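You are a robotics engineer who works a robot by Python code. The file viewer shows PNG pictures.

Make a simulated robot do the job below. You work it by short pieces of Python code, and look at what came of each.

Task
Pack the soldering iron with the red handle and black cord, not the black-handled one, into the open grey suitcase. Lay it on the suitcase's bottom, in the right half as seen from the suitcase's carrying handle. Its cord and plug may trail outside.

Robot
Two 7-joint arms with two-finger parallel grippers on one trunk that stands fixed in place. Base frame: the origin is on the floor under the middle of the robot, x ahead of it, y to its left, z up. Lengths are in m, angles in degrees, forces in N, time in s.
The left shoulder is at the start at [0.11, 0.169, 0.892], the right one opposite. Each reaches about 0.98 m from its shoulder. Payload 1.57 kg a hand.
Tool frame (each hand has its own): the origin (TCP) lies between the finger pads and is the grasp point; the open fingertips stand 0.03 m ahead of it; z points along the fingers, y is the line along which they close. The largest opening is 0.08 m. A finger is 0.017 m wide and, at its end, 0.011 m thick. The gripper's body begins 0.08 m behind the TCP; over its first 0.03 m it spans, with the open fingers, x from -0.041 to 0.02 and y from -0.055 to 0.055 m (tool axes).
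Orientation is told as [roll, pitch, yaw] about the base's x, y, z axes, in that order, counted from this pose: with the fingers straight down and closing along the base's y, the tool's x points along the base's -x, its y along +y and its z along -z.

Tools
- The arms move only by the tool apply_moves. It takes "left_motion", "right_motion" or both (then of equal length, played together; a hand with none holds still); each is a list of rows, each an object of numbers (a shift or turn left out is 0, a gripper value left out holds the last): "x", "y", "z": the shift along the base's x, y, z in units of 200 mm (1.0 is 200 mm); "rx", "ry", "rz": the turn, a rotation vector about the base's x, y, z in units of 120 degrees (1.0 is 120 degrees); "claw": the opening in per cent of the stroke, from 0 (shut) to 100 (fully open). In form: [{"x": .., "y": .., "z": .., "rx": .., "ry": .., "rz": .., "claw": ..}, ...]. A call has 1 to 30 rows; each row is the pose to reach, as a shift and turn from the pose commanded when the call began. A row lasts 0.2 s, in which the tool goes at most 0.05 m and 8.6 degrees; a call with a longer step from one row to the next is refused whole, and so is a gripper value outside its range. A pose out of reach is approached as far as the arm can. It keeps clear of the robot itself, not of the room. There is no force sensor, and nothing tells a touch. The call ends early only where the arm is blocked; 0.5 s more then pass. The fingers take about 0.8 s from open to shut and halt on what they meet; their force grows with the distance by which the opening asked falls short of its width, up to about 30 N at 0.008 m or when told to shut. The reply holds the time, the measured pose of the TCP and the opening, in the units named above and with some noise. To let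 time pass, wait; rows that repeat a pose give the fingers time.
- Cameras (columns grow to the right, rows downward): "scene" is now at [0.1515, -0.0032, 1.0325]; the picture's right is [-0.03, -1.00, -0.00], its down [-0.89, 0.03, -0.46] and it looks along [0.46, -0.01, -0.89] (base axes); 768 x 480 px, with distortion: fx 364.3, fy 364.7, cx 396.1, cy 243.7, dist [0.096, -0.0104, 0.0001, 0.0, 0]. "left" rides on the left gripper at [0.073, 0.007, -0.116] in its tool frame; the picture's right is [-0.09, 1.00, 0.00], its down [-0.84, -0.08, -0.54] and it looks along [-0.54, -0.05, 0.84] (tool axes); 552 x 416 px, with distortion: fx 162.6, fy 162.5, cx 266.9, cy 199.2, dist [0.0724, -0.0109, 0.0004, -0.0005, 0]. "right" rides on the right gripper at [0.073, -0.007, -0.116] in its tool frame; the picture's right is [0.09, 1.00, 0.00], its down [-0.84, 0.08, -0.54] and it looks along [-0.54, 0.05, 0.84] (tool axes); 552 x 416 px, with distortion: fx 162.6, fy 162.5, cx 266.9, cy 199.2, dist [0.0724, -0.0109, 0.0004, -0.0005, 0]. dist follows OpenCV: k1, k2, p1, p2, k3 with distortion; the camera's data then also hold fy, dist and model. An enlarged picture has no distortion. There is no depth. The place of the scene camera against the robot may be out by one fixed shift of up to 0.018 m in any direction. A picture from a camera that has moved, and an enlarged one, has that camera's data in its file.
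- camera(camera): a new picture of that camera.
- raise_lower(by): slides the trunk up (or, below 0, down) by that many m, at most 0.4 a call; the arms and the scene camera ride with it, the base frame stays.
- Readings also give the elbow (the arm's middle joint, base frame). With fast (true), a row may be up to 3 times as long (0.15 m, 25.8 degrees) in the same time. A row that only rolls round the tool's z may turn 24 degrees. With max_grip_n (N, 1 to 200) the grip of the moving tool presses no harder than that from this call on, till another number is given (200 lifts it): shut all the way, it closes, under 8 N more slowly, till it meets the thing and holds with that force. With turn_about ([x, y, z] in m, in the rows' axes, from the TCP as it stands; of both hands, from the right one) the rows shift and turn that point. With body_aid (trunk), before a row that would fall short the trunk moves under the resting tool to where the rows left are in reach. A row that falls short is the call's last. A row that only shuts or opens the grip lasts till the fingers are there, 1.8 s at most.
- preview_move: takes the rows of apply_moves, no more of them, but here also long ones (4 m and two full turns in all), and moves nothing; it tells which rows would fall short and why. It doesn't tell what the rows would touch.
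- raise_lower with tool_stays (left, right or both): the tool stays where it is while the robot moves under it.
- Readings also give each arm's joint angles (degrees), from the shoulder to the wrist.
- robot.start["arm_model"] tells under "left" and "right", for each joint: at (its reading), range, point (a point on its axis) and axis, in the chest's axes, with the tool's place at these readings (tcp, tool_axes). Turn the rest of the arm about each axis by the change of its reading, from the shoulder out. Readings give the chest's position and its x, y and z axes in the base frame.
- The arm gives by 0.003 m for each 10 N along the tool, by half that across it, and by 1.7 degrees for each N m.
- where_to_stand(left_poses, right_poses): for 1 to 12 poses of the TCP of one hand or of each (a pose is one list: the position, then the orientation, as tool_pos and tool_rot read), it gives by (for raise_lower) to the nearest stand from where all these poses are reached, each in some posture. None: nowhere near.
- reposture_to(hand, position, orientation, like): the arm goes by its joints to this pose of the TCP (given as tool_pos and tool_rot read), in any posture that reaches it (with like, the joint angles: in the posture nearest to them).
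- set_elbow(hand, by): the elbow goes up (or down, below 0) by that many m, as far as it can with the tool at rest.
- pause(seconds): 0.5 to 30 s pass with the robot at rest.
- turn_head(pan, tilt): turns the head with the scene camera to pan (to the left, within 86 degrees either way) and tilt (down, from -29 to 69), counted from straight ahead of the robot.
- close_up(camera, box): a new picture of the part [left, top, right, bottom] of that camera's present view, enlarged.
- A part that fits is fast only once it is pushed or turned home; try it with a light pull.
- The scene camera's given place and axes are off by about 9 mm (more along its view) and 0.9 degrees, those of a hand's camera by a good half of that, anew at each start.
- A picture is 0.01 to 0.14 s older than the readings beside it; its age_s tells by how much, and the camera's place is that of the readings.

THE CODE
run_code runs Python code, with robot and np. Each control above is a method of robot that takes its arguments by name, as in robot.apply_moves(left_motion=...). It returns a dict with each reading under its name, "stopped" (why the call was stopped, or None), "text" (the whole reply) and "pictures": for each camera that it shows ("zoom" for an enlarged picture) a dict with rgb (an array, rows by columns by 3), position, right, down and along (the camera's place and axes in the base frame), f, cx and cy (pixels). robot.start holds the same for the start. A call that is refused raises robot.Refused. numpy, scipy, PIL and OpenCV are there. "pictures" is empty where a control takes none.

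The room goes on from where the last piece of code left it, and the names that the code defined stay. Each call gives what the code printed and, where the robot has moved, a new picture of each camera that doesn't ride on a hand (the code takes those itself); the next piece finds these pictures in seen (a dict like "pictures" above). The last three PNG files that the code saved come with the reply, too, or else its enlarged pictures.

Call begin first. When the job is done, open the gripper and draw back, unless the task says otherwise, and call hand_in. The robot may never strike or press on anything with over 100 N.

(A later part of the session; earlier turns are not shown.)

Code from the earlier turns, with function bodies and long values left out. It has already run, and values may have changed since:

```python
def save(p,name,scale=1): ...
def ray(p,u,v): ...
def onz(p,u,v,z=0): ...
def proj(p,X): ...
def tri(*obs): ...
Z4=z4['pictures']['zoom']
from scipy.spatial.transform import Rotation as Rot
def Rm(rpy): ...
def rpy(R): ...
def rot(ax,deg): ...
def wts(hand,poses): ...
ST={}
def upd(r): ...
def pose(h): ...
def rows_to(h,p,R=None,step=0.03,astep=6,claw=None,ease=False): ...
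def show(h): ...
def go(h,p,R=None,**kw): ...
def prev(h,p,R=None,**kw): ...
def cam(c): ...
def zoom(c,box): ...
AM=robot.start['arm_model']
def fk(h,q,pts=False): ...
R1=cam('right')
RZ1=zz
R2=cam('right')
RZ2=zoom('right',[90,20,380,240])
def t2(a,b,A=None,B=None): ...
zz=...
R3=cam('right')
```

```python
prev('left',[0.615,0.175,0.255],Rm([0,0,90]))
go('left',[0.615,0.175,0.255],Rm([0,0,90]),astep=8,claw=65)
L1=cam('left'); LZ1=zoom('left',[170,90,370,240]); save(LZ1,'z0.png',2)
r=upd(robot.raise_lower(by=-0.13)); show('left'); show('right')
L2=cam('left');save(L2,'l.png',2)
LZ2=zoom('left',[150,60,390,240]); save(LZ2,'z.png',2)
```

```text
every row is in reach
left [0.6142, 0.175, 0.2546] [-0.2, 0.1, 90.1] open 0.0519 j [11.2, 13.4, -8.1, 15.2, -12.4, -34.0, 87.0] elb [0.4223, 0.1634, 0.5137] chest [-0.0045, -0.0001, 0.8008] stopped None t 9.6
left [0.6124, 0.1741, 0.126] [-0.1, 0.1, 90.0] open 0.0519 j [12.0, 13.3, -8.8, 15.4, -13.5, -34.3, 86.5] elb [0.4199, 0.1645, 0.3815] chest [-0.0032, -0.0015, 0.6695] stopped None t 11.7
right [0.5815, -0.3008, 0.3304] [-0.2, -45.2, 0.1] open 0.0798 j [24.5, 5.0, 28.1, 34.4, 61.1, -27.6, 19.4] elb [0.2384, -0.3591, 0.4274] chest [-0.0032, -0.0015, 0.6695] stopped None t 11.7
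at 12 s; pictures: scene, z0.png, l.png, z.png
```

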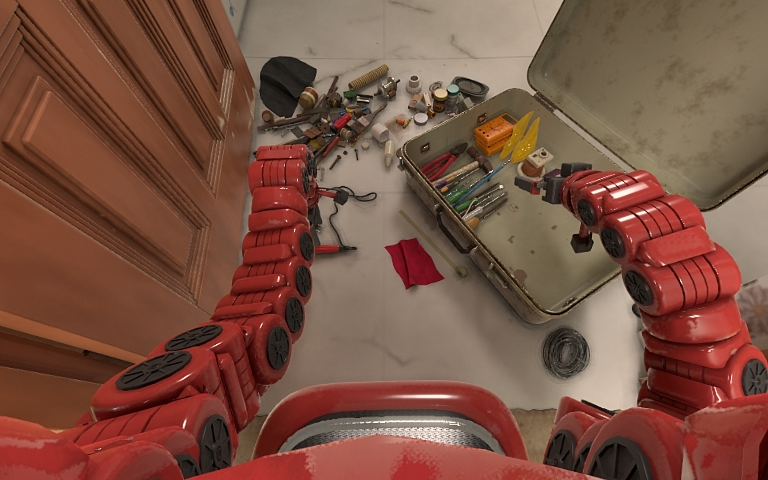

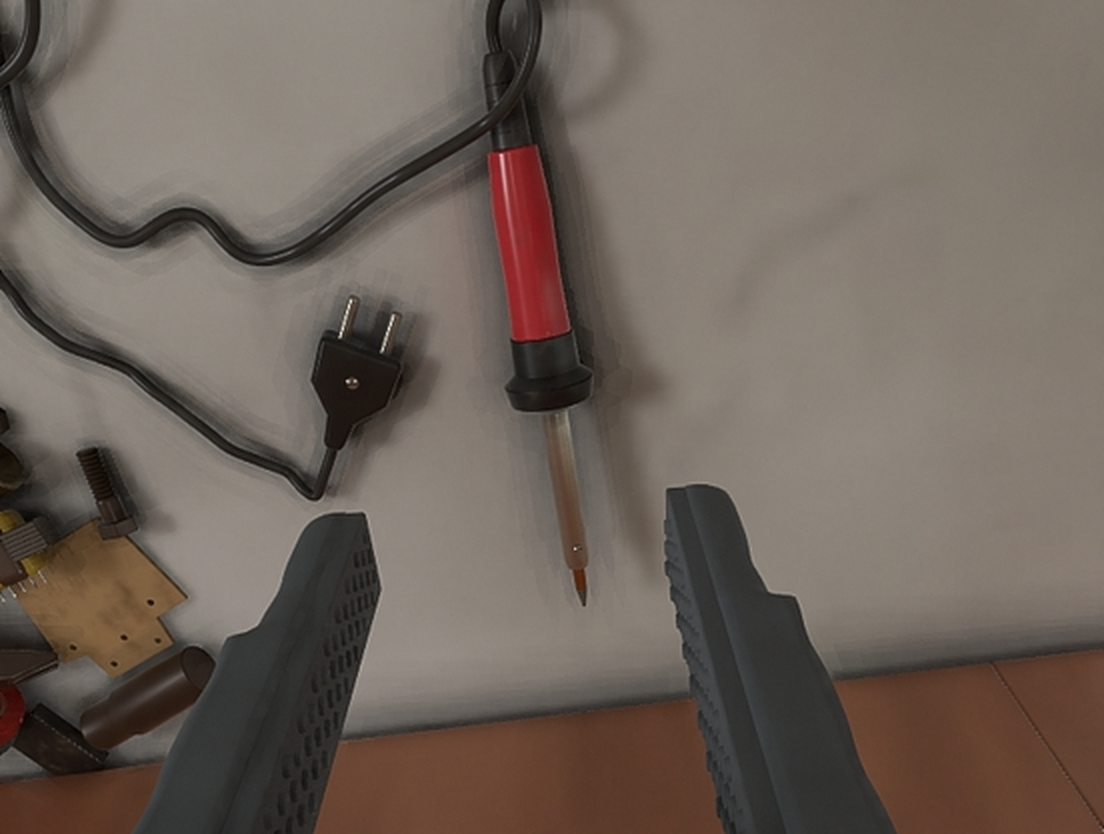

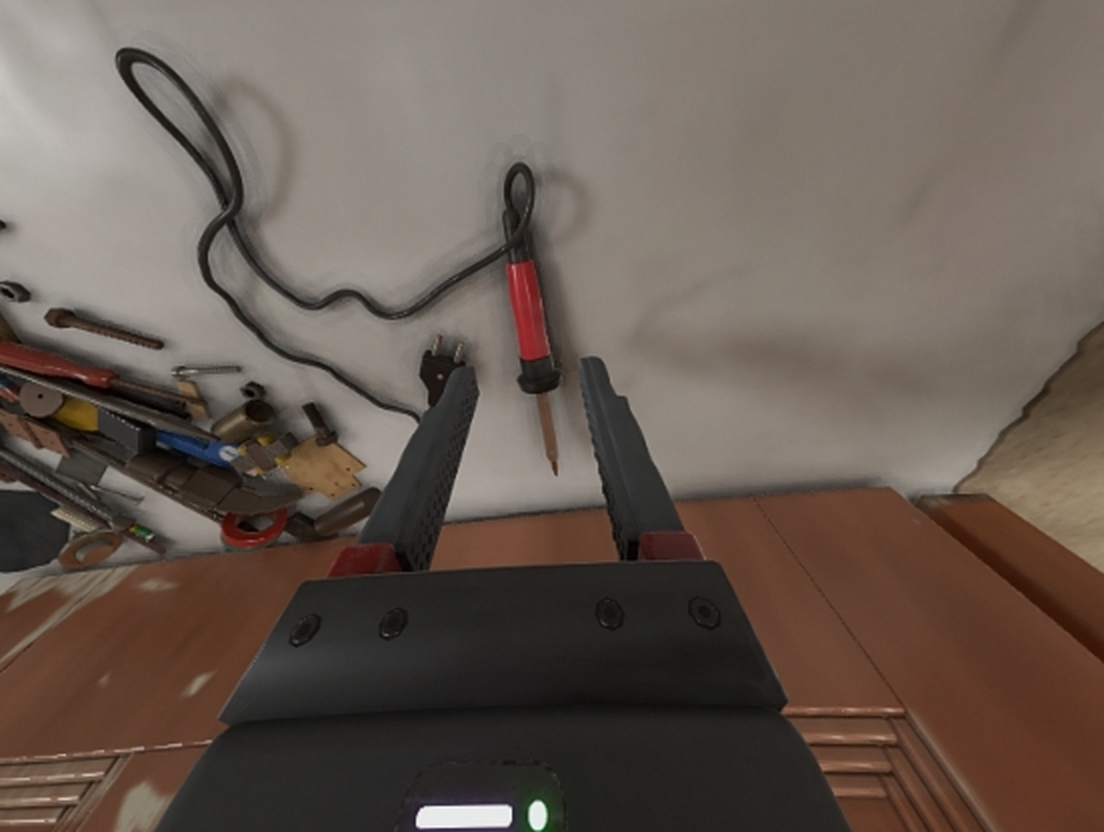

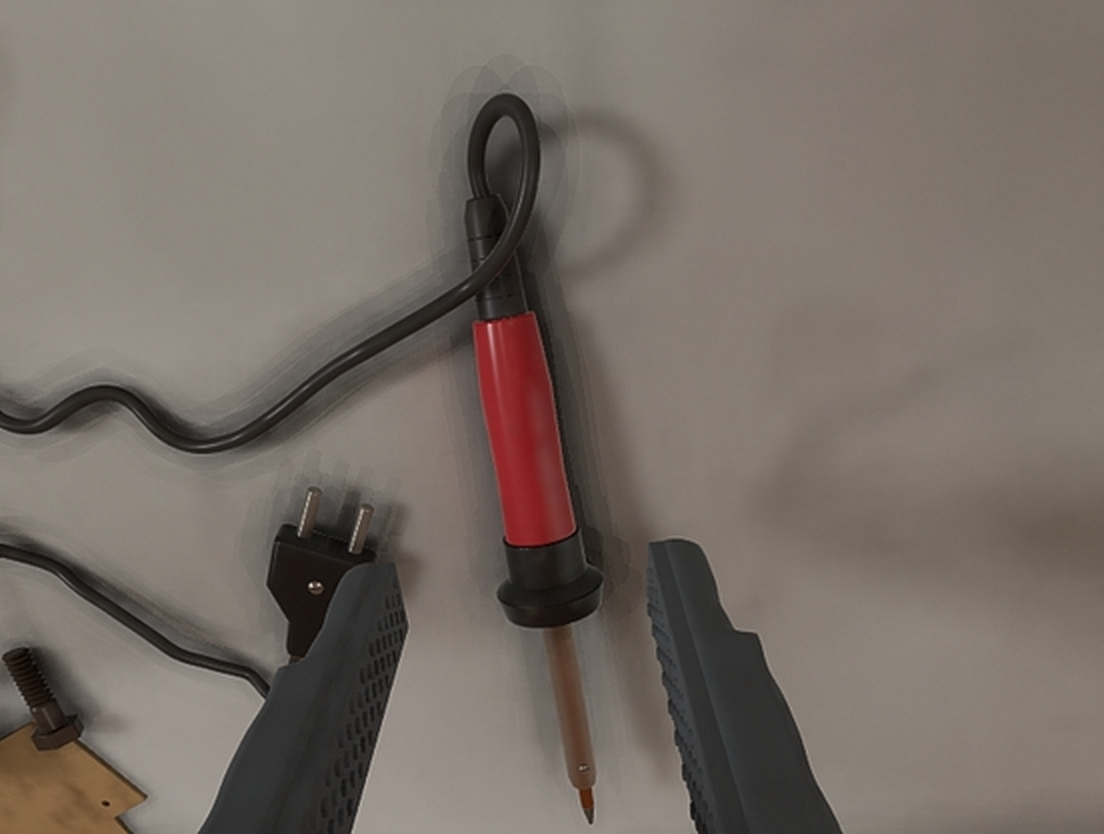

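```python
def h2(p,u,v): return (p,u/2,v/2)
print('tip',tri(h2(LZ1,584,605),h2(LZ2,591,824),(Z4,441,129)), tri(h2(LZ1,584,605),h2(LZ2,591,824)))
print('screw',tri(h2(LZ1,577,548),h2(LZ2,583,768)))
print('plug screw',tri(h2(LZ1,352,383),h2(LZ2,316,587),(Z4,290,243)))
print('red front',tri(h2(LZ1,541,337),h2(LZ2,540,538),(Z4,265,150)))
print('red back',tri(h2(LZ1,514,149),h2(LZ2,504,317),(Z4,178,160)))
for zz in(0.012,0.016,0.02):
    print(zz,[onz(LZ2,u/2,v/2,zz) for u,v in[(504,542),(578,530),(473,323),(536,313),(497,598),(603,585),(484,198)]])
p,R=pose('left')
for sgn in(1,-1):
    print(proj(LZ2,[p+R@np.array([dx,sgn*ST['left_opening']/2,0.03]) for dx in(0.0085,0,-0.0085)])*2)
```

```text
tip (array([0.6065, 0.3143, 0.0404]), [0.0017752210140594214, 0.0016766621881663445, 0.001013401309301986]) (array([0.6061, 0.3236, 0.0293]), [0.00012299229885831412, 0.00012299229885853088])
screw (array([0.6073, 0.2941, 0.03  ]), [9.283064987335538e-05, 9.283064987373813e-05])
plug screw (array([0.6866, 0.2118, 0.0323]), [0.0020994486616647897, 0.0022437598358004103, 0.0009969254316049415])
red front (array([0.6138, 0.1994, 0.0355]), [0.00232472797782955, 0.0005837385892196202, 0.0020627058093675814])
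red back (array([0.6174, 0.1384, 0.0298]), [0.0016718786652699788, 0.0005688018539844004, 0.002235859119743046])
0.012 [array([0.6269, 0.2102, 0.012 ]), array([0.6026, 0.2082, 0.012 ]), array([0.6277, 0.1426, 0.012 ]), array([0.6099, 0.1417, 0.012 ]), array([0.6317, 0.2308, 0.012 ]), array([0.5955, 0.2292, 0.012 ]), array([0.6206, 0.1128, 0.012 ])]
0.016 [array([0.6265, 0.2084, 0.016 ]), array([0.6027, 0.2064, 0.016 ]), array([0.6273, 0.1419, 0.016 ]), array([0.6098, 0.141 , 0.016 ]), array([0.6313, 0.2286, 0.016 ]), array([0.5957, 0.227 , 0.016 ]), array([0.6204, 0.1126, 0.016 ])]
0.02 [array([0.6262, 0.2065, 0.02  ]), array([0.6027, 0.2045, 0.02  ]), array([0.6269, 0.1412, 0.02  ]), array([0.6098, 0.1403, 0.02  ]), array([0.6308, 0.2264, 0.02  ]), array([0.5959, 0.2248, 0.02  ]), array([0.6201, 0.1124, 0.02  ])]
[[662.6422 505.2674]
 [662.9179 543.4112]
 [663.1783 579.4428]]
[[408.0654 527.6744]
 [415.4758 564.6077]
 [422.482  599.526 ]]
at 12 s; pictures: none, as the robot has not moved
```

```python
r=upd(robot.raise_lower(by=-0.045)); show('left'); show('right')
go('left',[0.613,0.178,0.062],Rm([0,0,93.7]),step=0.01)
L3=cam('left');save(L3,'l.png',2)
LZ3=zoom('left',[150,60,390,240]); save(LZ3,'z.png',2)
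```

```text
left [0.6132, 0.1753, 0.0812] [-0.1, 0.1, 90.0] open 0.0519 j [11.7, 13.4, -8.5, 15.3, -13.1, -34.2, 86.6] elb [0.4236, 0.1632, 0.3374] chest [-0.0031, -0.0006, 0.6256] stopped None t 12.9
right [0.5822, -0.3011, 0.2856] [-0.2, -45.0, 0.0] open 0.0798 j [24.3, 5.0, 28.3, 34.3, 61.1, -27.5, 19.4] elb [0.2396, -0.3598, 0.3794] chest [-0.0031, -0.0006, 0.6256] stopped None t 12.9
left [0.6141, 0.177, 0.0579] [0.0, -0.1, 93.7] open 0.0519 j [12.6, 13.7, -8.4, 13.5, -12.7, -32.2, 91.0] elb [0.4232, 0.1673, 0.3281] chest [-0.0031, -0.0006, 0.6256] stopped None t 14.5
at 15 s; pictures: scene, l.png, z.png
```

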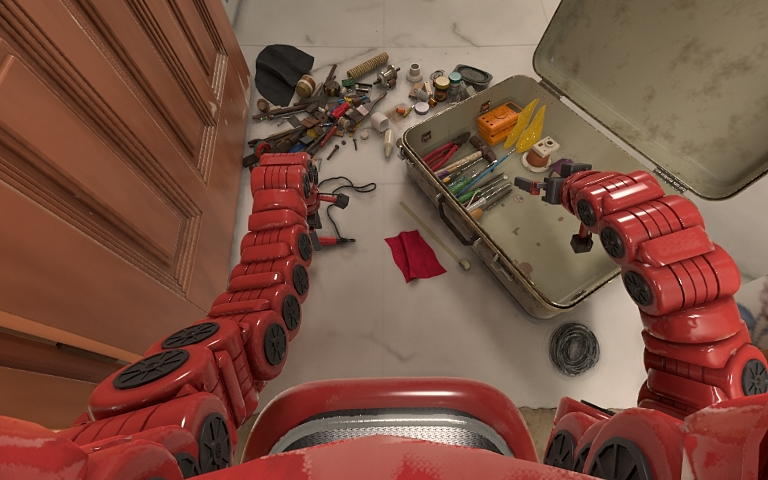

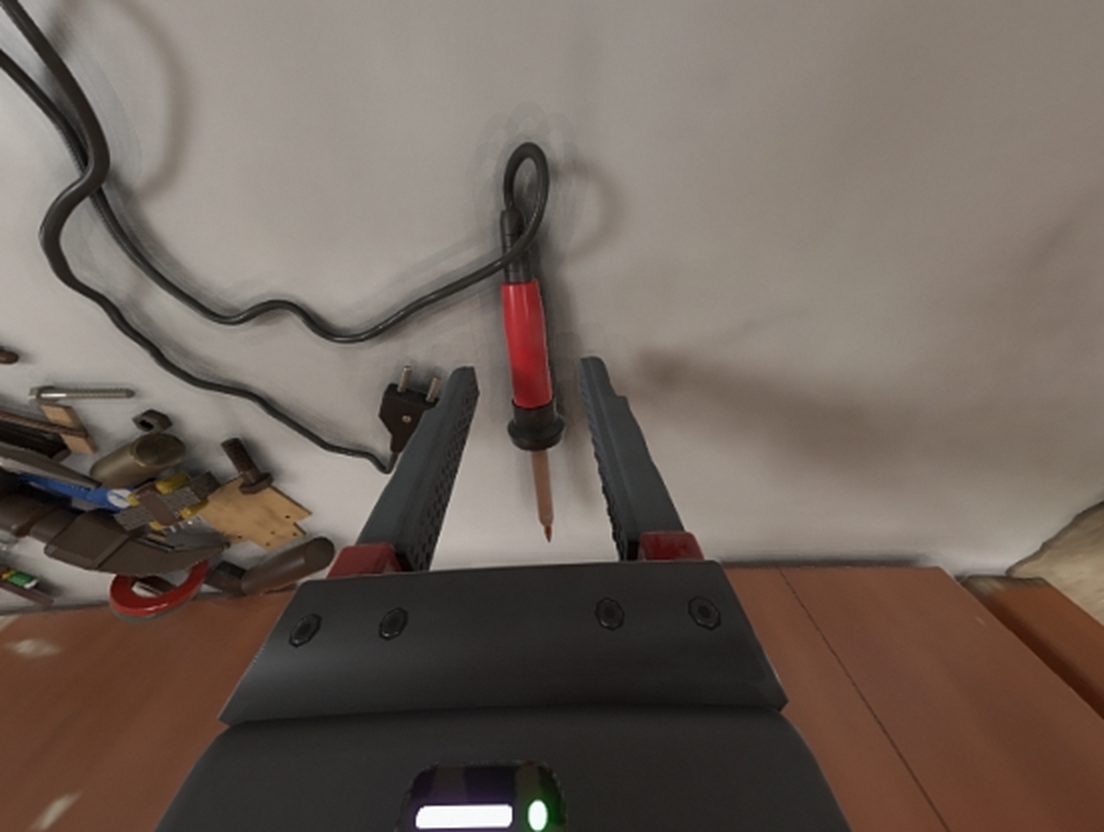

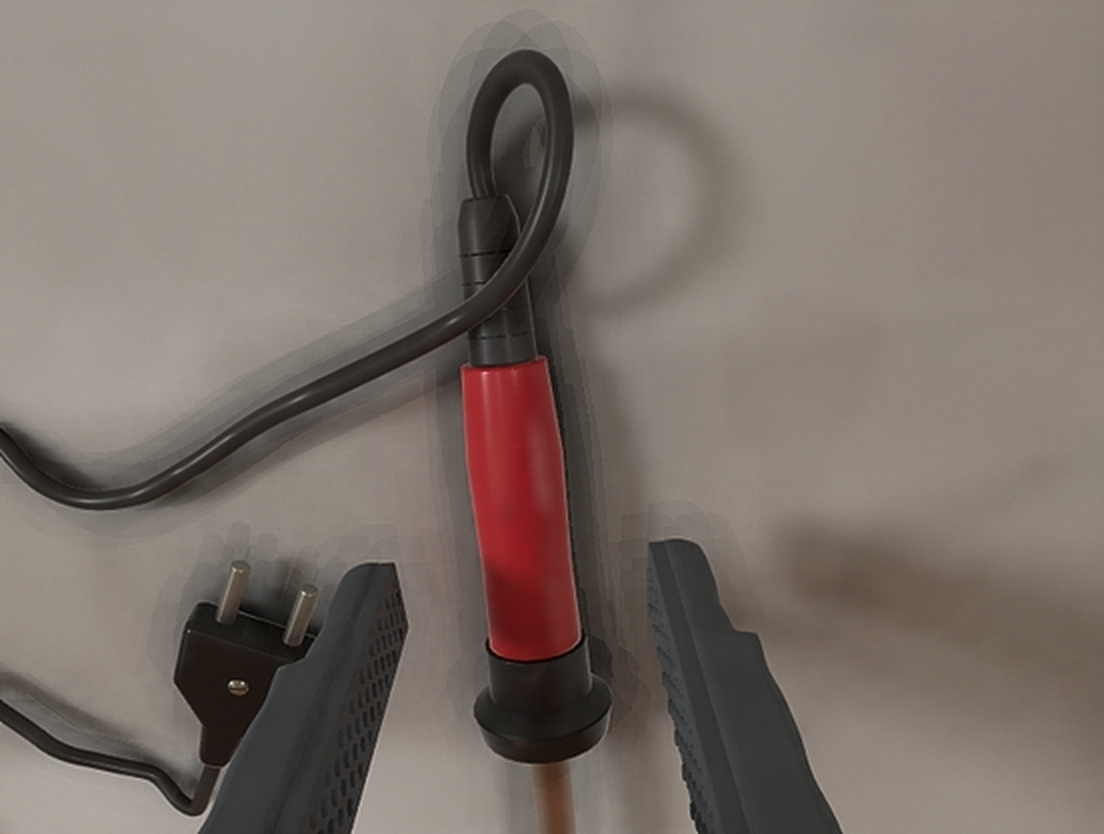

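```python
go('left',[0.6135,0.178,0.042],Rm([0,0,93.7]),step=0.008)
go('left',[0.6135,0.178,0.0345],Rm([0,0,93.7]),step=0.004)
LZ4=zoom('left',[150,60,390,240]); save(LZ4,'z.png',2)
save(zoom('scene',[270,180,400,280]),'zs.png')
```

```text
left [0.6134, 0.1801, 0.044] [0.0, -0.1, 93.8] open 0.0519 j [13.0, 14.0, -8.2, 12.2, -12.1, -30.7, 91.5] elb [0.4253, 0.1725, 0.3267] chest [-0.0031, -0.0006, 0.6256] stopped None t 15.3
left [0.6149, 0.1757, 0.0332] [-0.1, -0.1, 93.8] open 0.0519 j [13.0, 14.4, -8.2, 11.0, -11.8, -29.5, 92.4] elb [0.4272, 0.171, 0.3258] chest [-0.0031, -0.0006, 0.6256] stopped None t 16.3
at 16 s; pictures: scene, z.png, zs.png
```

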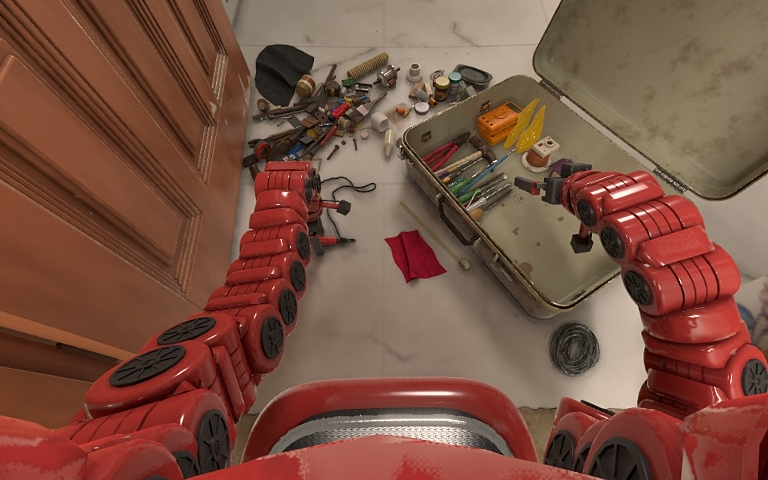

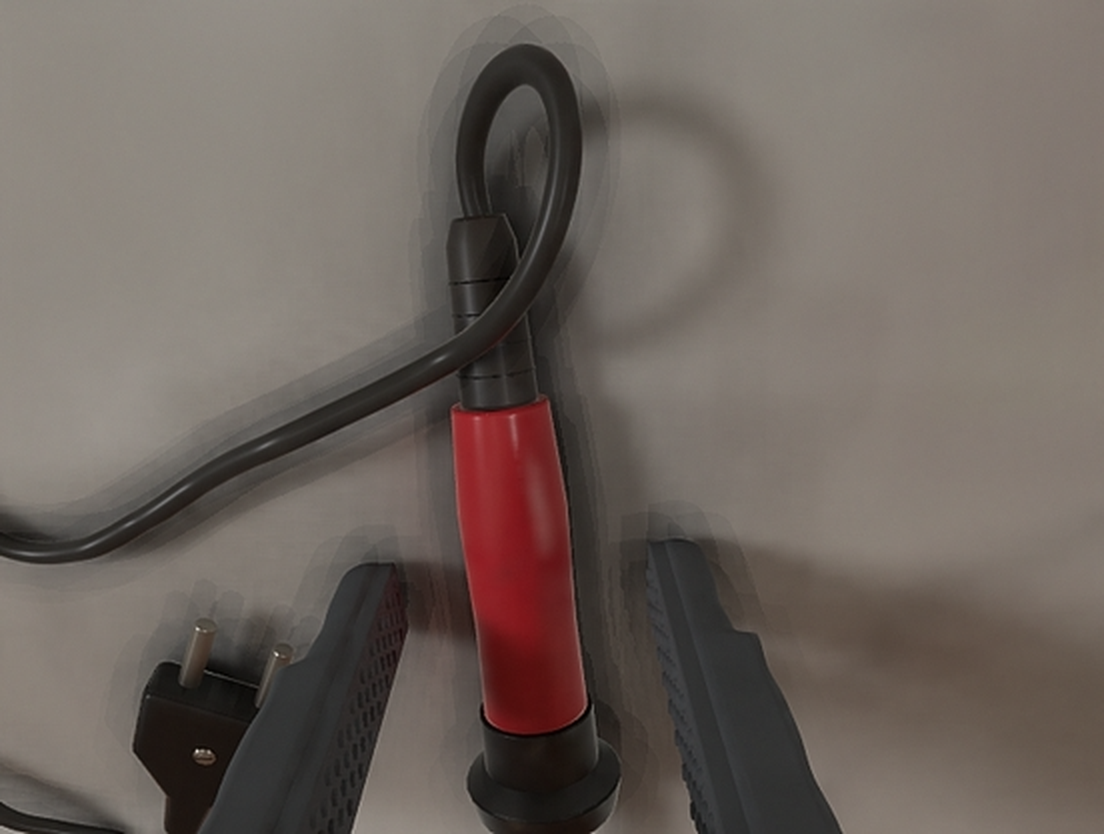

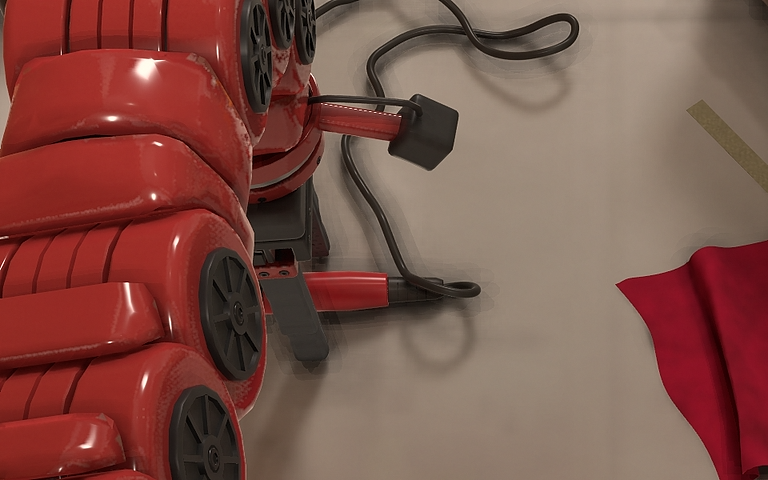

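```python
r=upd(robot.apply_moves(left_motion=[dict(claw=0)],max_grip_n=25)); show('left')
LZ5=zoom('left',[150,60,390,240]); save(LZ5,'z.png',2)
GZ=ST['left_tool_pos'][2]
r=upd(robot.apply_moves(left_motion=[dict(z=0.025*i) for i in range(1,9)])); show('left')
L6=cam('left');save(L6,'l.png',2)
save(zoom('scene',[240,130,440,290]),'zs.png')
```

```text
left [0.6144, 0.1757, 0.033] [0.2, 0.3, 93.8] open 0.0197 j [13.3, 14.5, -8.2, 10.9, -11.5, -29.6, 92.3] elb [0.4286, 0.1742, 0.3272] chest [-0.0031, -0.0006, 0.6256] stopped None t 17.7
left [0.6137, 0.1775, 0.0736] [0.1, 0.2, 93.8] open 0.0197 j [12.1, 13.5, -8.5, 14.8, -12.8, -33.6, 90.5] elb [0.4201, 0.1666, 0.3361] chest [-0.0031, -0.0006, 0.6256] stopped None t 19.9
at 20 s; pictures: scene, z.png, l.png, zs.png
```

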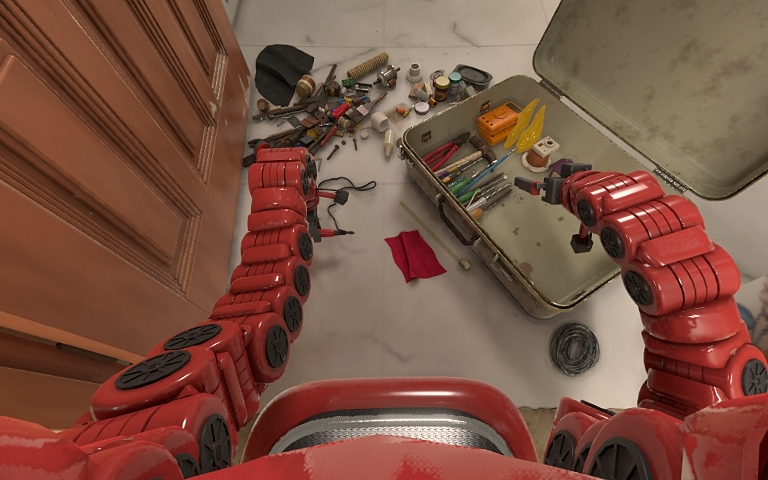

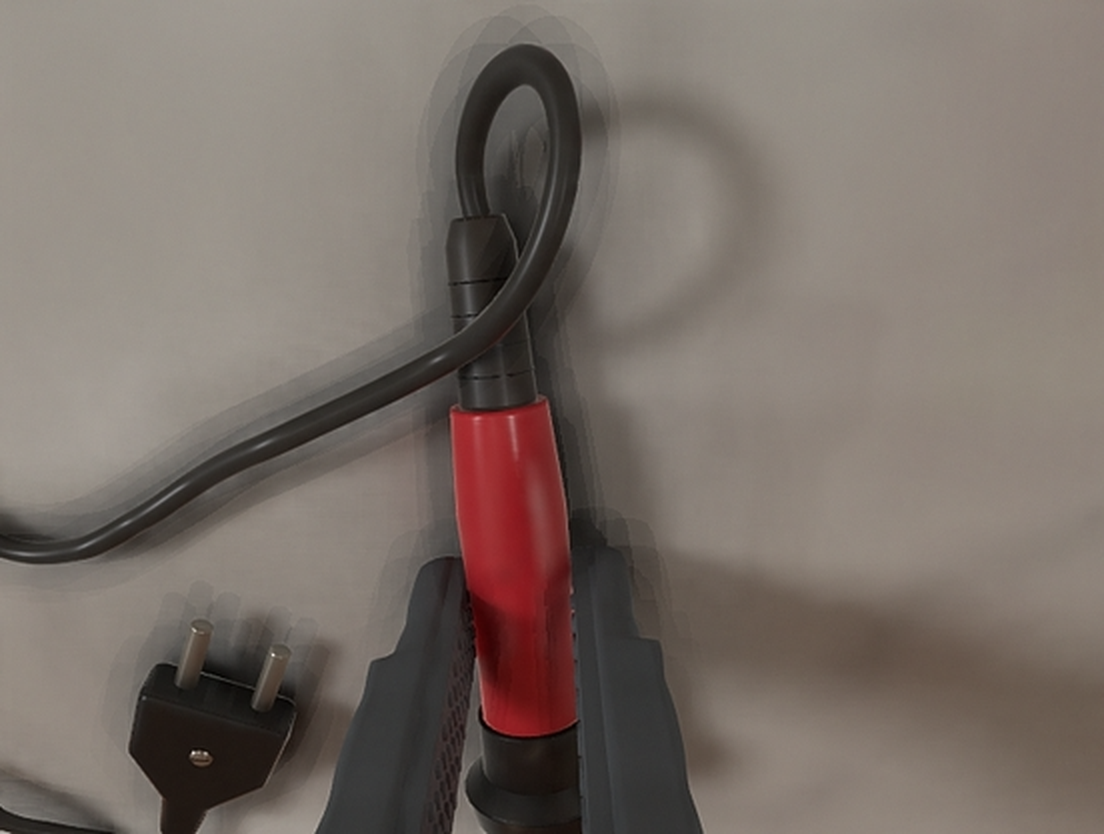

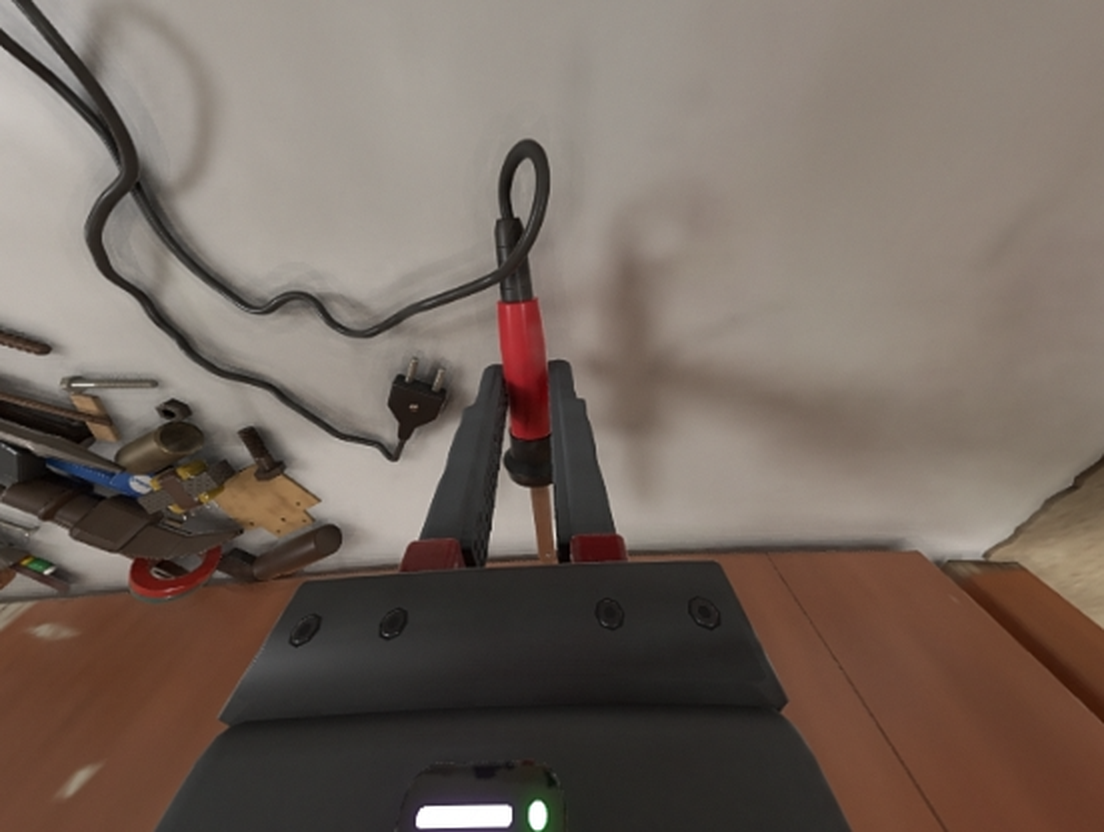

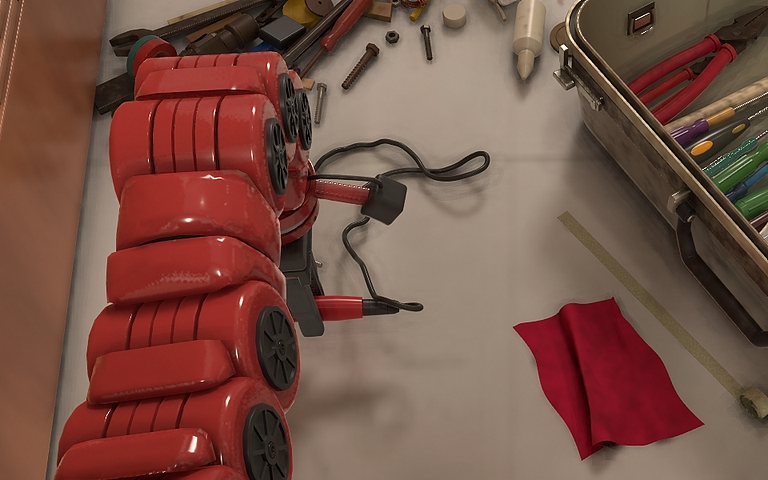

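```python
go('left',[0.55,0.177,0.085],None,step=0.015,ease=True)
r=upd(robot.raise_lower(by=0.15)); show('left')
L7=cam('left');save(L7,'l.png',2)
save(zoom('scene',[240,130,440,290]),'zs.png')
```

```text
left [0.5501, 0.1761, 0.0855] [0.0, 0.2, 93.7] open 0.0197 j [7.9, 8.1, -7.8, 22.9, -15.5, -38.7, 85.6] elb [0.362, 0.1517, 0.3068] chest [-0.0032, -0.0007, 0.6256] stopped None t 21.9
left [0.5502, 0.176, 0.235] [0.1, 0.2, 93.7] open 0.0197 j [7.9, 8.2, -7.8, 22.9, -15.4, -38.7, 85.6] elb [0.3663, 0.1513, 0.4545] chest [-0.0028, -0.0008, 0.775] stopped None t 24.4
at 24 s; pictures: scene, l.png, zs.png
```

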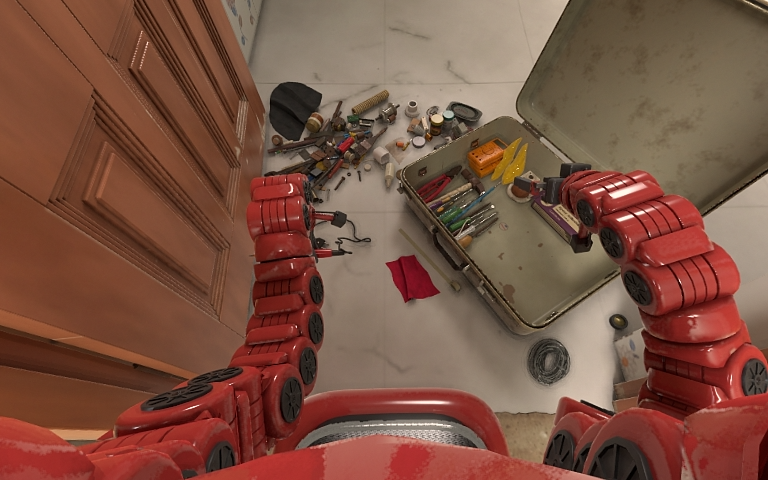

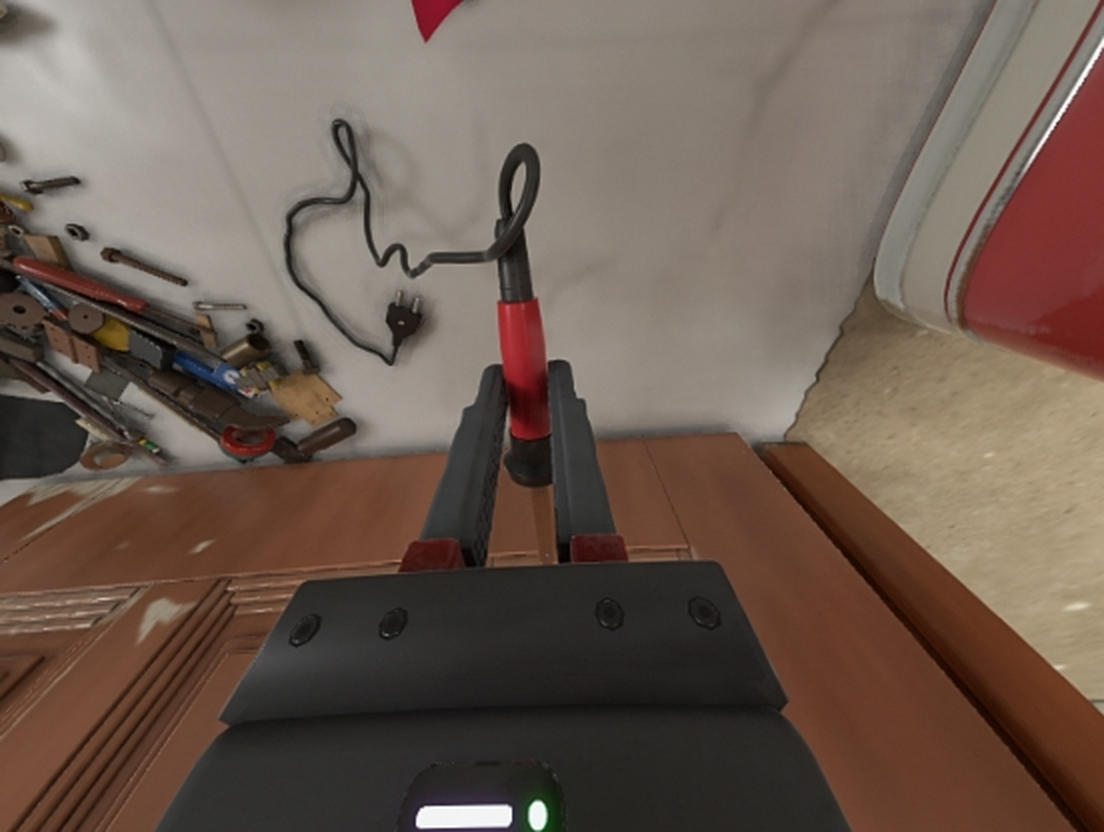

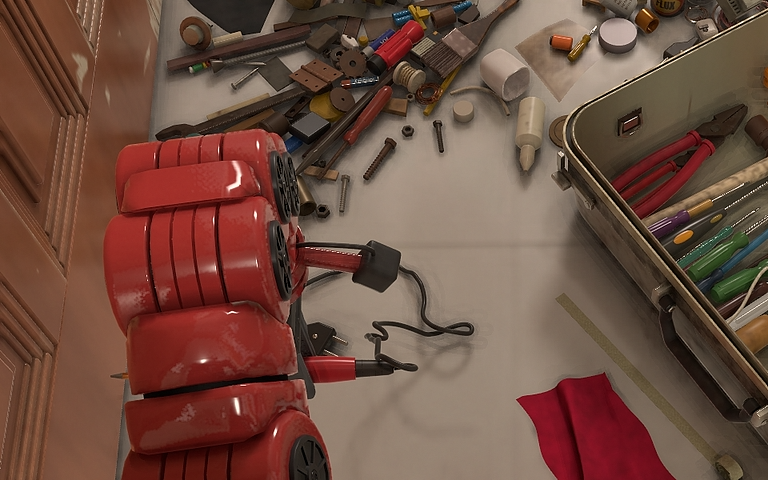

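```python
print('base front',[onz(L7,u/2,v/2) for u,v in[(875,280),(960,90)]])
print('cloth',onz(L7,427/2,42/2))
prev('left',[0.46,0.11,0.16],Rm([0,0,135]))
for p,yaw in [([0.46,0.11,0.033],-45),([0.60,-0.39,0.036],80),([0.58,-0.38,0.036],80),([0.61,-0.40,0.036],80),([0.64,-0.40,0.036],80)]:
    print(p,yaw,wts('right',[(p,Rm([0,0,yaw]))]))
```

```text
base front [array([0.212 , 0.1974, 0.    ]), array([0.2262, 0.0611, 0.    ])]
cloth [0.6226 0.019  0.    ]
every row is in reach
[0.46, 0.11, 0.033] -45 by: None
[0.6, -0.39, 0.036] 80 by: None
[0.58, -0.38, 0.036] 80 by: None
[0.61, -0.4, 0.036] 80 by: None
[0.64, -0.4, 0.036] 80 by: None
at 24 s; pictures: scene
```

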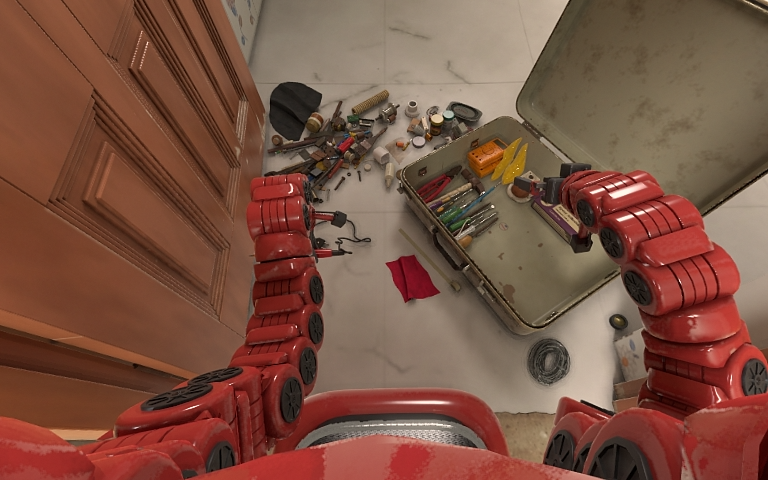

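```python
from scipy.optimize import least_squares
def ik(h,p,R,chest_z,q0=None,n=6,margin=1.0):
    rg=np.array(AM[h]['range']);lo=rg[:,0]+margin;hi=rg[:,1]-margin
    dz=np.array([0,0,chest_z-ST['chest position'][2]])
    def f(q):
        t,RR=fk(h,q)
        return np.r_[(t+dz-p),0.2*Rot.from_matrix(RR@R.T).as_rotvec()]
    best=None;rng=np.random.default_rng(0)
    for i in range(n):
        s0=np.clip(np.array(q0 if q0 is not None else ST[h+'_joint angles'])+(rng.normal(size=7)*[30,8,15,12,40,10,50] if i else 0),lo+0.1,hi-0.1)
        s=least_squares(f,s0,bounds=(lo,hi),max_nfev=60)
        if best is None or s.cost<best.cost: best=s
        if best.cost<1e-8: break
    return round(float(np.sqrt(2*best.cost)),4),best.x.round(1)
for p,yaw in [([0.46,0.11,0.033],-45),([0.45,0.08,0.033],-45),([0.60,-0.39,0.036],80),([0.58,-0.38,0.036],80),([0.64,-0.40,0.036],80),([0.68,-0.40,0.036],80)]:
    for cz in(0.61,0.64,0.68):
        print(p,yaw,cz,ik('right',np.array(p),Rm([0,0,yaw]),cz,n=2))
```

```text
[0.46, 0.11, 0.033] -45 0.61 (0.0078, array([-46.6,  11.1,   4.6,  13.7,   7.5, -29. ,  86.3]))
[0.46, 0.11, 0.033] -45 0.64 (0.0197, array([-46.8,  10. ,   4.5,  13.7,   7.6, -27.1,  86.6]))
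[0.46, 0.11, 0.033] -45 0.68 (0.0379, array([-47.1,   8.5,   4.4,  13.7,   7.5, -24.7,  87.1]))
[0.45, 0.08, 0.033] -45 0.61 (0.0, array([-43.2,   7.4,   4.7,  20.2,   8.8, -34.3,  86.6]))
[0.45, 0.08, 0.033] -45 0.64 (0.0033, array([-44.4,   9.7,   4.5,  13.7,   7.8, -27.8,  84.2]))
[0.45, 0.08, 0.033] -45 0.68 (0.0374, array([-49.7,   3.6,  13.9,  20. ,  29.3, -28.5,  90.4]))
[0.6, -0.39, 0.036] 80 0.61 (0.0659, array([  16.3,   12. ,    4.6,   13.7,    6.7,  -26.3, -101.6]))
[0.6, -0.39, 0.036] 80 0.64 (0.0775, array([  13.5,   10.9,    6.9,   13.5,   10.9,  -24.7, -101.5]))
[0.6, -0.39, 0.036] 80 0.68 (0.0948, array([  15.8,    9.6,    4.5,   13.7,    6.6,  -22.8, -100.7]))
[0.58, -0.38, 0.036] 80 0.61 (0.0763, array([-16. ,   4.9,  33.4,  13.1,  60.3, -24.3, -95.3]))
[0.58, -0.38, 0.036] 80 0.64 (0.0623, array([  16.1,   10.7,    4.6,   13.7,    6.9,  -25.4, -101.2]))
[0.58, -0.38, 0.036] 80 0.68 (0.0798, array([  15.8,    9.3,    4.5,   13.7,    6.8,  -23.3, -100.7]))
[0.64, -0.4, 0.036] 80 0.61 (0.094, array([  15.5,   12.2,    4.6,   13.7,    6.3,  -25.1, -100.7]))
[0.64, -0.4, 0.036] 80 0.64 (0.1054, array([  15.4,   11.2,    4.6,   13.7,    6.3,  -23.7, -100.4]))
[0.64, -0.4, 0.036] 80 0.68 (0.1227, array([ 15.1,  10. ,   4.5,  13.7,   6.2, -22. , -99.8]))
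[0.68, -0.4, 0.036] 80 0.61 (0.1203, array([ 14. ,  12.4,   4.6,  13.7,   6. , -24. , -99.1]))
[0.68, -0.4, 0.036] 80 0.64 (0.1316, array([ 13.8,  11.5,   4.6,  13.7,   6. , -22.8, -98.7]))
[0.68, -0.4, 0.036] 80 0.68 (0.1488, array([ 13.5,  10.3,   4.5,  13.7,   5.9, -21.2, -98.2]))
at 24 s; pictures: none, as the robot has not moved
```

```python
for h in('left','right'): print(fk(h,ST[h+'_joint angles'])[0],ST[h+'_tool_pos'])
print(fk('right',[-9.9,13.5,25.7,9.8,36.2,-31.0,-27.3])[0]+[0,0,0.8009-ST['chest position'][2]],[0.5486, -0.4102, 0.2594])
dz=ST['chest position'][2]-0.607
for p,yaw in [([0.46,0.11,0.033],-45),([0.60,-0.39,0.036],80),([0.58,-0.38,0.036],80),([0.56,-0.39,0.036],80),([0.64,-0.40,0.036],80)]:
    print(p,yaw,wts('right',[(np.array(p)+[0,0,dz],Rm([0,0,yaw]))]))
    prev('right',np.array(p)+[0,0,dz],Rm([0,0,yaw]),step=0.04,astep=8)
```

```text
[0.5574 0.185  0.2277] [0.5502, 0.176, 0.235]
[ 0.5589 -0.3298  0.3722] [0.5815, -0.3005, 0.4332]
[ 0.529  -0.3431  0.3127] [0.5486, -0.4102, 0.2594]
[0.46, 0.11, 0.033] -45 by: 0.1
right hand would fall short: row 13 (row 13: the arm would meet the other arm; short by 0.026 m and 3.0 degrees; the last pose is in reach with the trunk moved by 0.05 m; with body_aid the robot looks for a place from which the rows are in reach)
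[0.6, -0.39, 0.036] 80 by: -0.1
every row is in reach
[0.58, -0.38, 0.036] 80 by: -0.1
every row is in reach
[0.56, -0.39, 0.036] 80 by: -0.1
every row is in reach
[0.64, -0.4, 0.036] 80 by: -0.1
right hand would fall short: row 12 (row 12: the arm can't take that pose from this posture; short by 0.022 m and 7.0 degrees; the last pose is in reach with the trunk moved by -0.1 m; with body_aid the robot looks for a place from which the rows are in reach)
at 24 s; pictures: scene
```

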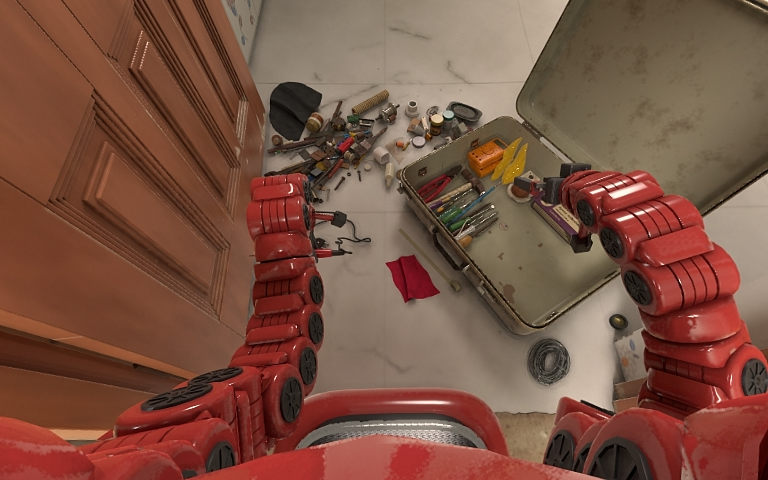

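```python
go('left',[0.46,0.10,0.16],Rm([0,0,135]),step=0.015,astep=4,ease=True)
r=upd(robot.raise_lower(by=-0.10)); show('left')
L8=cam('left');save(L8,'l.png',2)
save(zoom('scene',[260,160,480,350]),'zs.png')
```

```text
left [0.4593, 0.1008, 0.1602] [-0.2, 0.1, 134.6] open 0.0197 j [3.8, 1.8, -16.3, 24.2, -33.2, -33.8, 126.9] elb [0.2708, 0.0733, 0.4172] chest [-0.0029, -0.0009, 0.7751] stopped None t 28.4
left [0.4593, 0.1009, 0.1514] [-0.2, 0.1, 134.5] open 0.0197 j [3.6, 1.9, -16.0, 24.2, -32.7, -33.8, 127.3] elb [0.2654, 0.0734, 0.4087] chest [-0.0043, -0.0022, 0.7664] stopped None t 29.1
at 29 s; pictures: scene, l.png, zs.png
```

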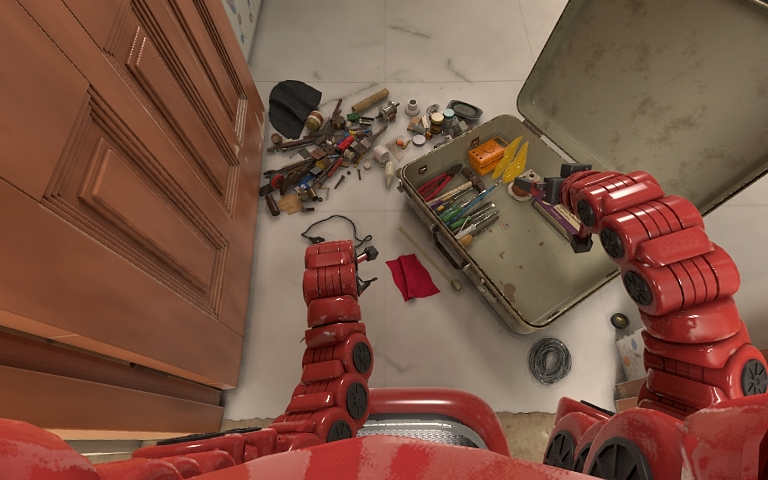

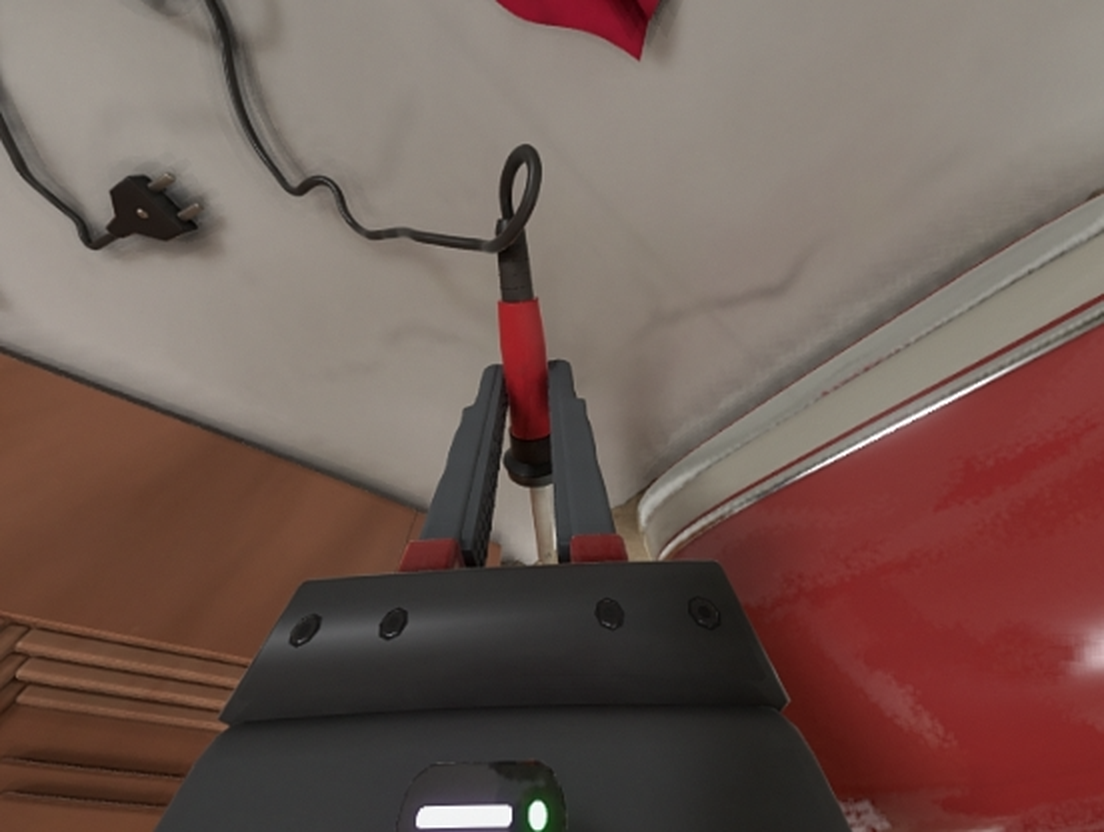

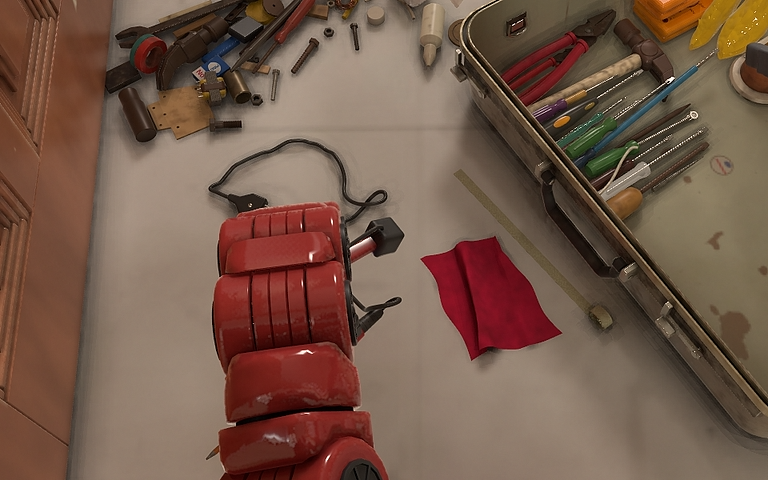

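```python
print(r['text'])
```

```text
t: 29.1
left_tool_pos: [0.4593, 0.1009, 0.1514]
left_tool_rot: [-0.2, 0.1, 134.5]
left_opening: 0.0197
left_joint angles: [3.6, 1.9, -16.0, 24.2, -32.7, -33.8, 127.3]
left_elbow: [0.2654, 0.0734, 0.4087]
left hand out of reach, approached as far as the arm can: row 1 (row 1: the arm would meet the robot's body; short by 0.091 m and 0.0 degrees)
right_tool_pos: [0.5813, -0.3019, 0.4268]
right_tool_rot: [-0.1, -45.2, 0.0]
right_opening: 0.0798
right_joint angles: [24.2, 4.9, 28.3, 34.2, 61.0, -27.4, 19.2]
right_elbow: [0.2369, -0.3622, 0.5234]
trunk travel left (down, up): [-0.164, 0.726]
chest position: [-0.0043, -0.0022, 0.7664]
chest axes: [[1.0, 0.0, 0.0059], [0.0, 1.0, 0.0014], [-0.0059, -0.0014, 1.0]]
head pan, tilt: [-1.6, 62.8]
at 29 s; pictures: none, as the robot has not moved
```

```python
prev('left',[0.515,0.115,0.17],Rm([0,0,135]))
go('left',[0.515,0.115,0.17],Rm([0,0,135]),step=0.015,astep=4,ease=True)
r=upd(robot.raise_lower(by=-0.115)); print(r['text'])
L8=cam('left');save(L8,'l.png',2)
```

```text
every row is in reach
left [0.5151, 0.1156, 0.1703] [0.0, 0.4, 135.4] open 0.0197 j [9.4, 5.5, -15.7, 21.1, -30.4, -34.0, 129.1] elb [0.3243, 0.0934, 0.4283] chest [-0.0042, -0.0022, 0.7666] stopped None t 31.0
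t: 33.0
left_tool_pos: [0.5136, 0.1143, 0.0548]
left_tool_rot: [0.1, 0.1, 135.6]
left_opening: 0.0197
left_joint angles: [9.2, 5.5, -15.6, 21.2, -30.4, -34.1, 129.1]
left_elbow: [0.3225, 0.0924, 0.3147]
right_tool_pos: [0.581, -0.3004, 0.3116]
right_tool_rot: [-0.1, -45.2, 0.0]
right_opening: 0.0798
right_joint angles: [24.3, 4.9, 28.4, 34.3, 61.1, -27.4, 19.4]
right_elbow: [0.2359, -0.3621, 0.4081]
trunk travel left (down, up): [-0.049, 0.841]
chest position: [-0.0032, -0.0012, 0.6519]
chest axes: [[1.0, 0.0, 0.0057], [0.0, 1.0, 0.0014], [-0.0057, -0.0014, 1.0]]
head pan, tilt: [-1.6, 62.8]
at 33 s; pictures: scene, l.png
```

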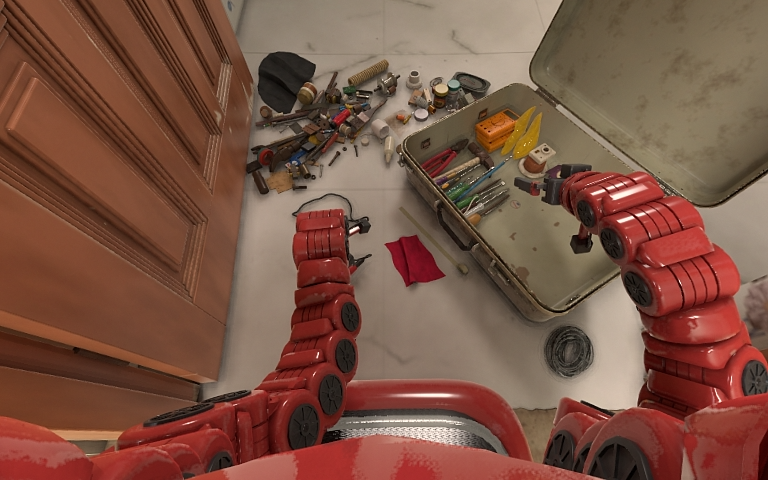

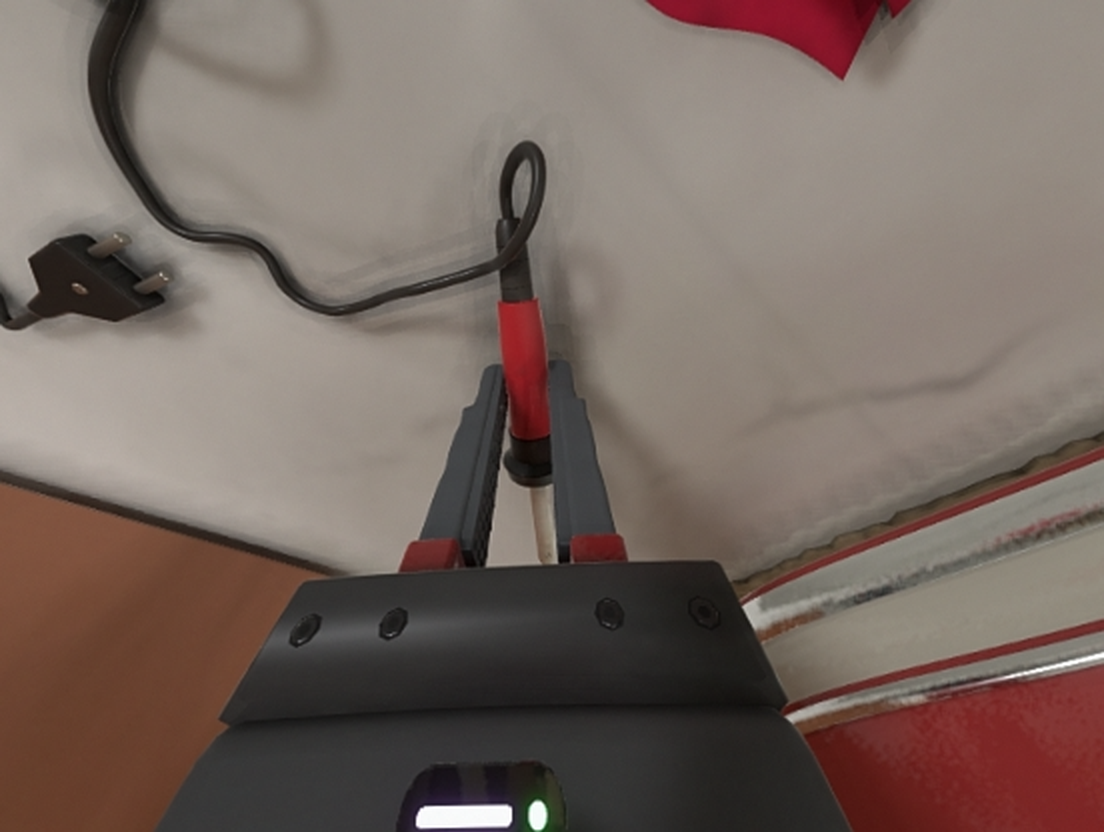

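```python
for dz in(0,0.02,0.045):
    print(dz,wts('right',[(np.array([0.514,0.115,0.033+dz]),Rm([0,0,-45]))]))
prev('left',[0.5136,0.1143,0.0335],None,step=0.005)
```

```text
0 by: None
0.02 by: None
0.045 by: None
every row is in reach
at 33 s; pictures: scene
```

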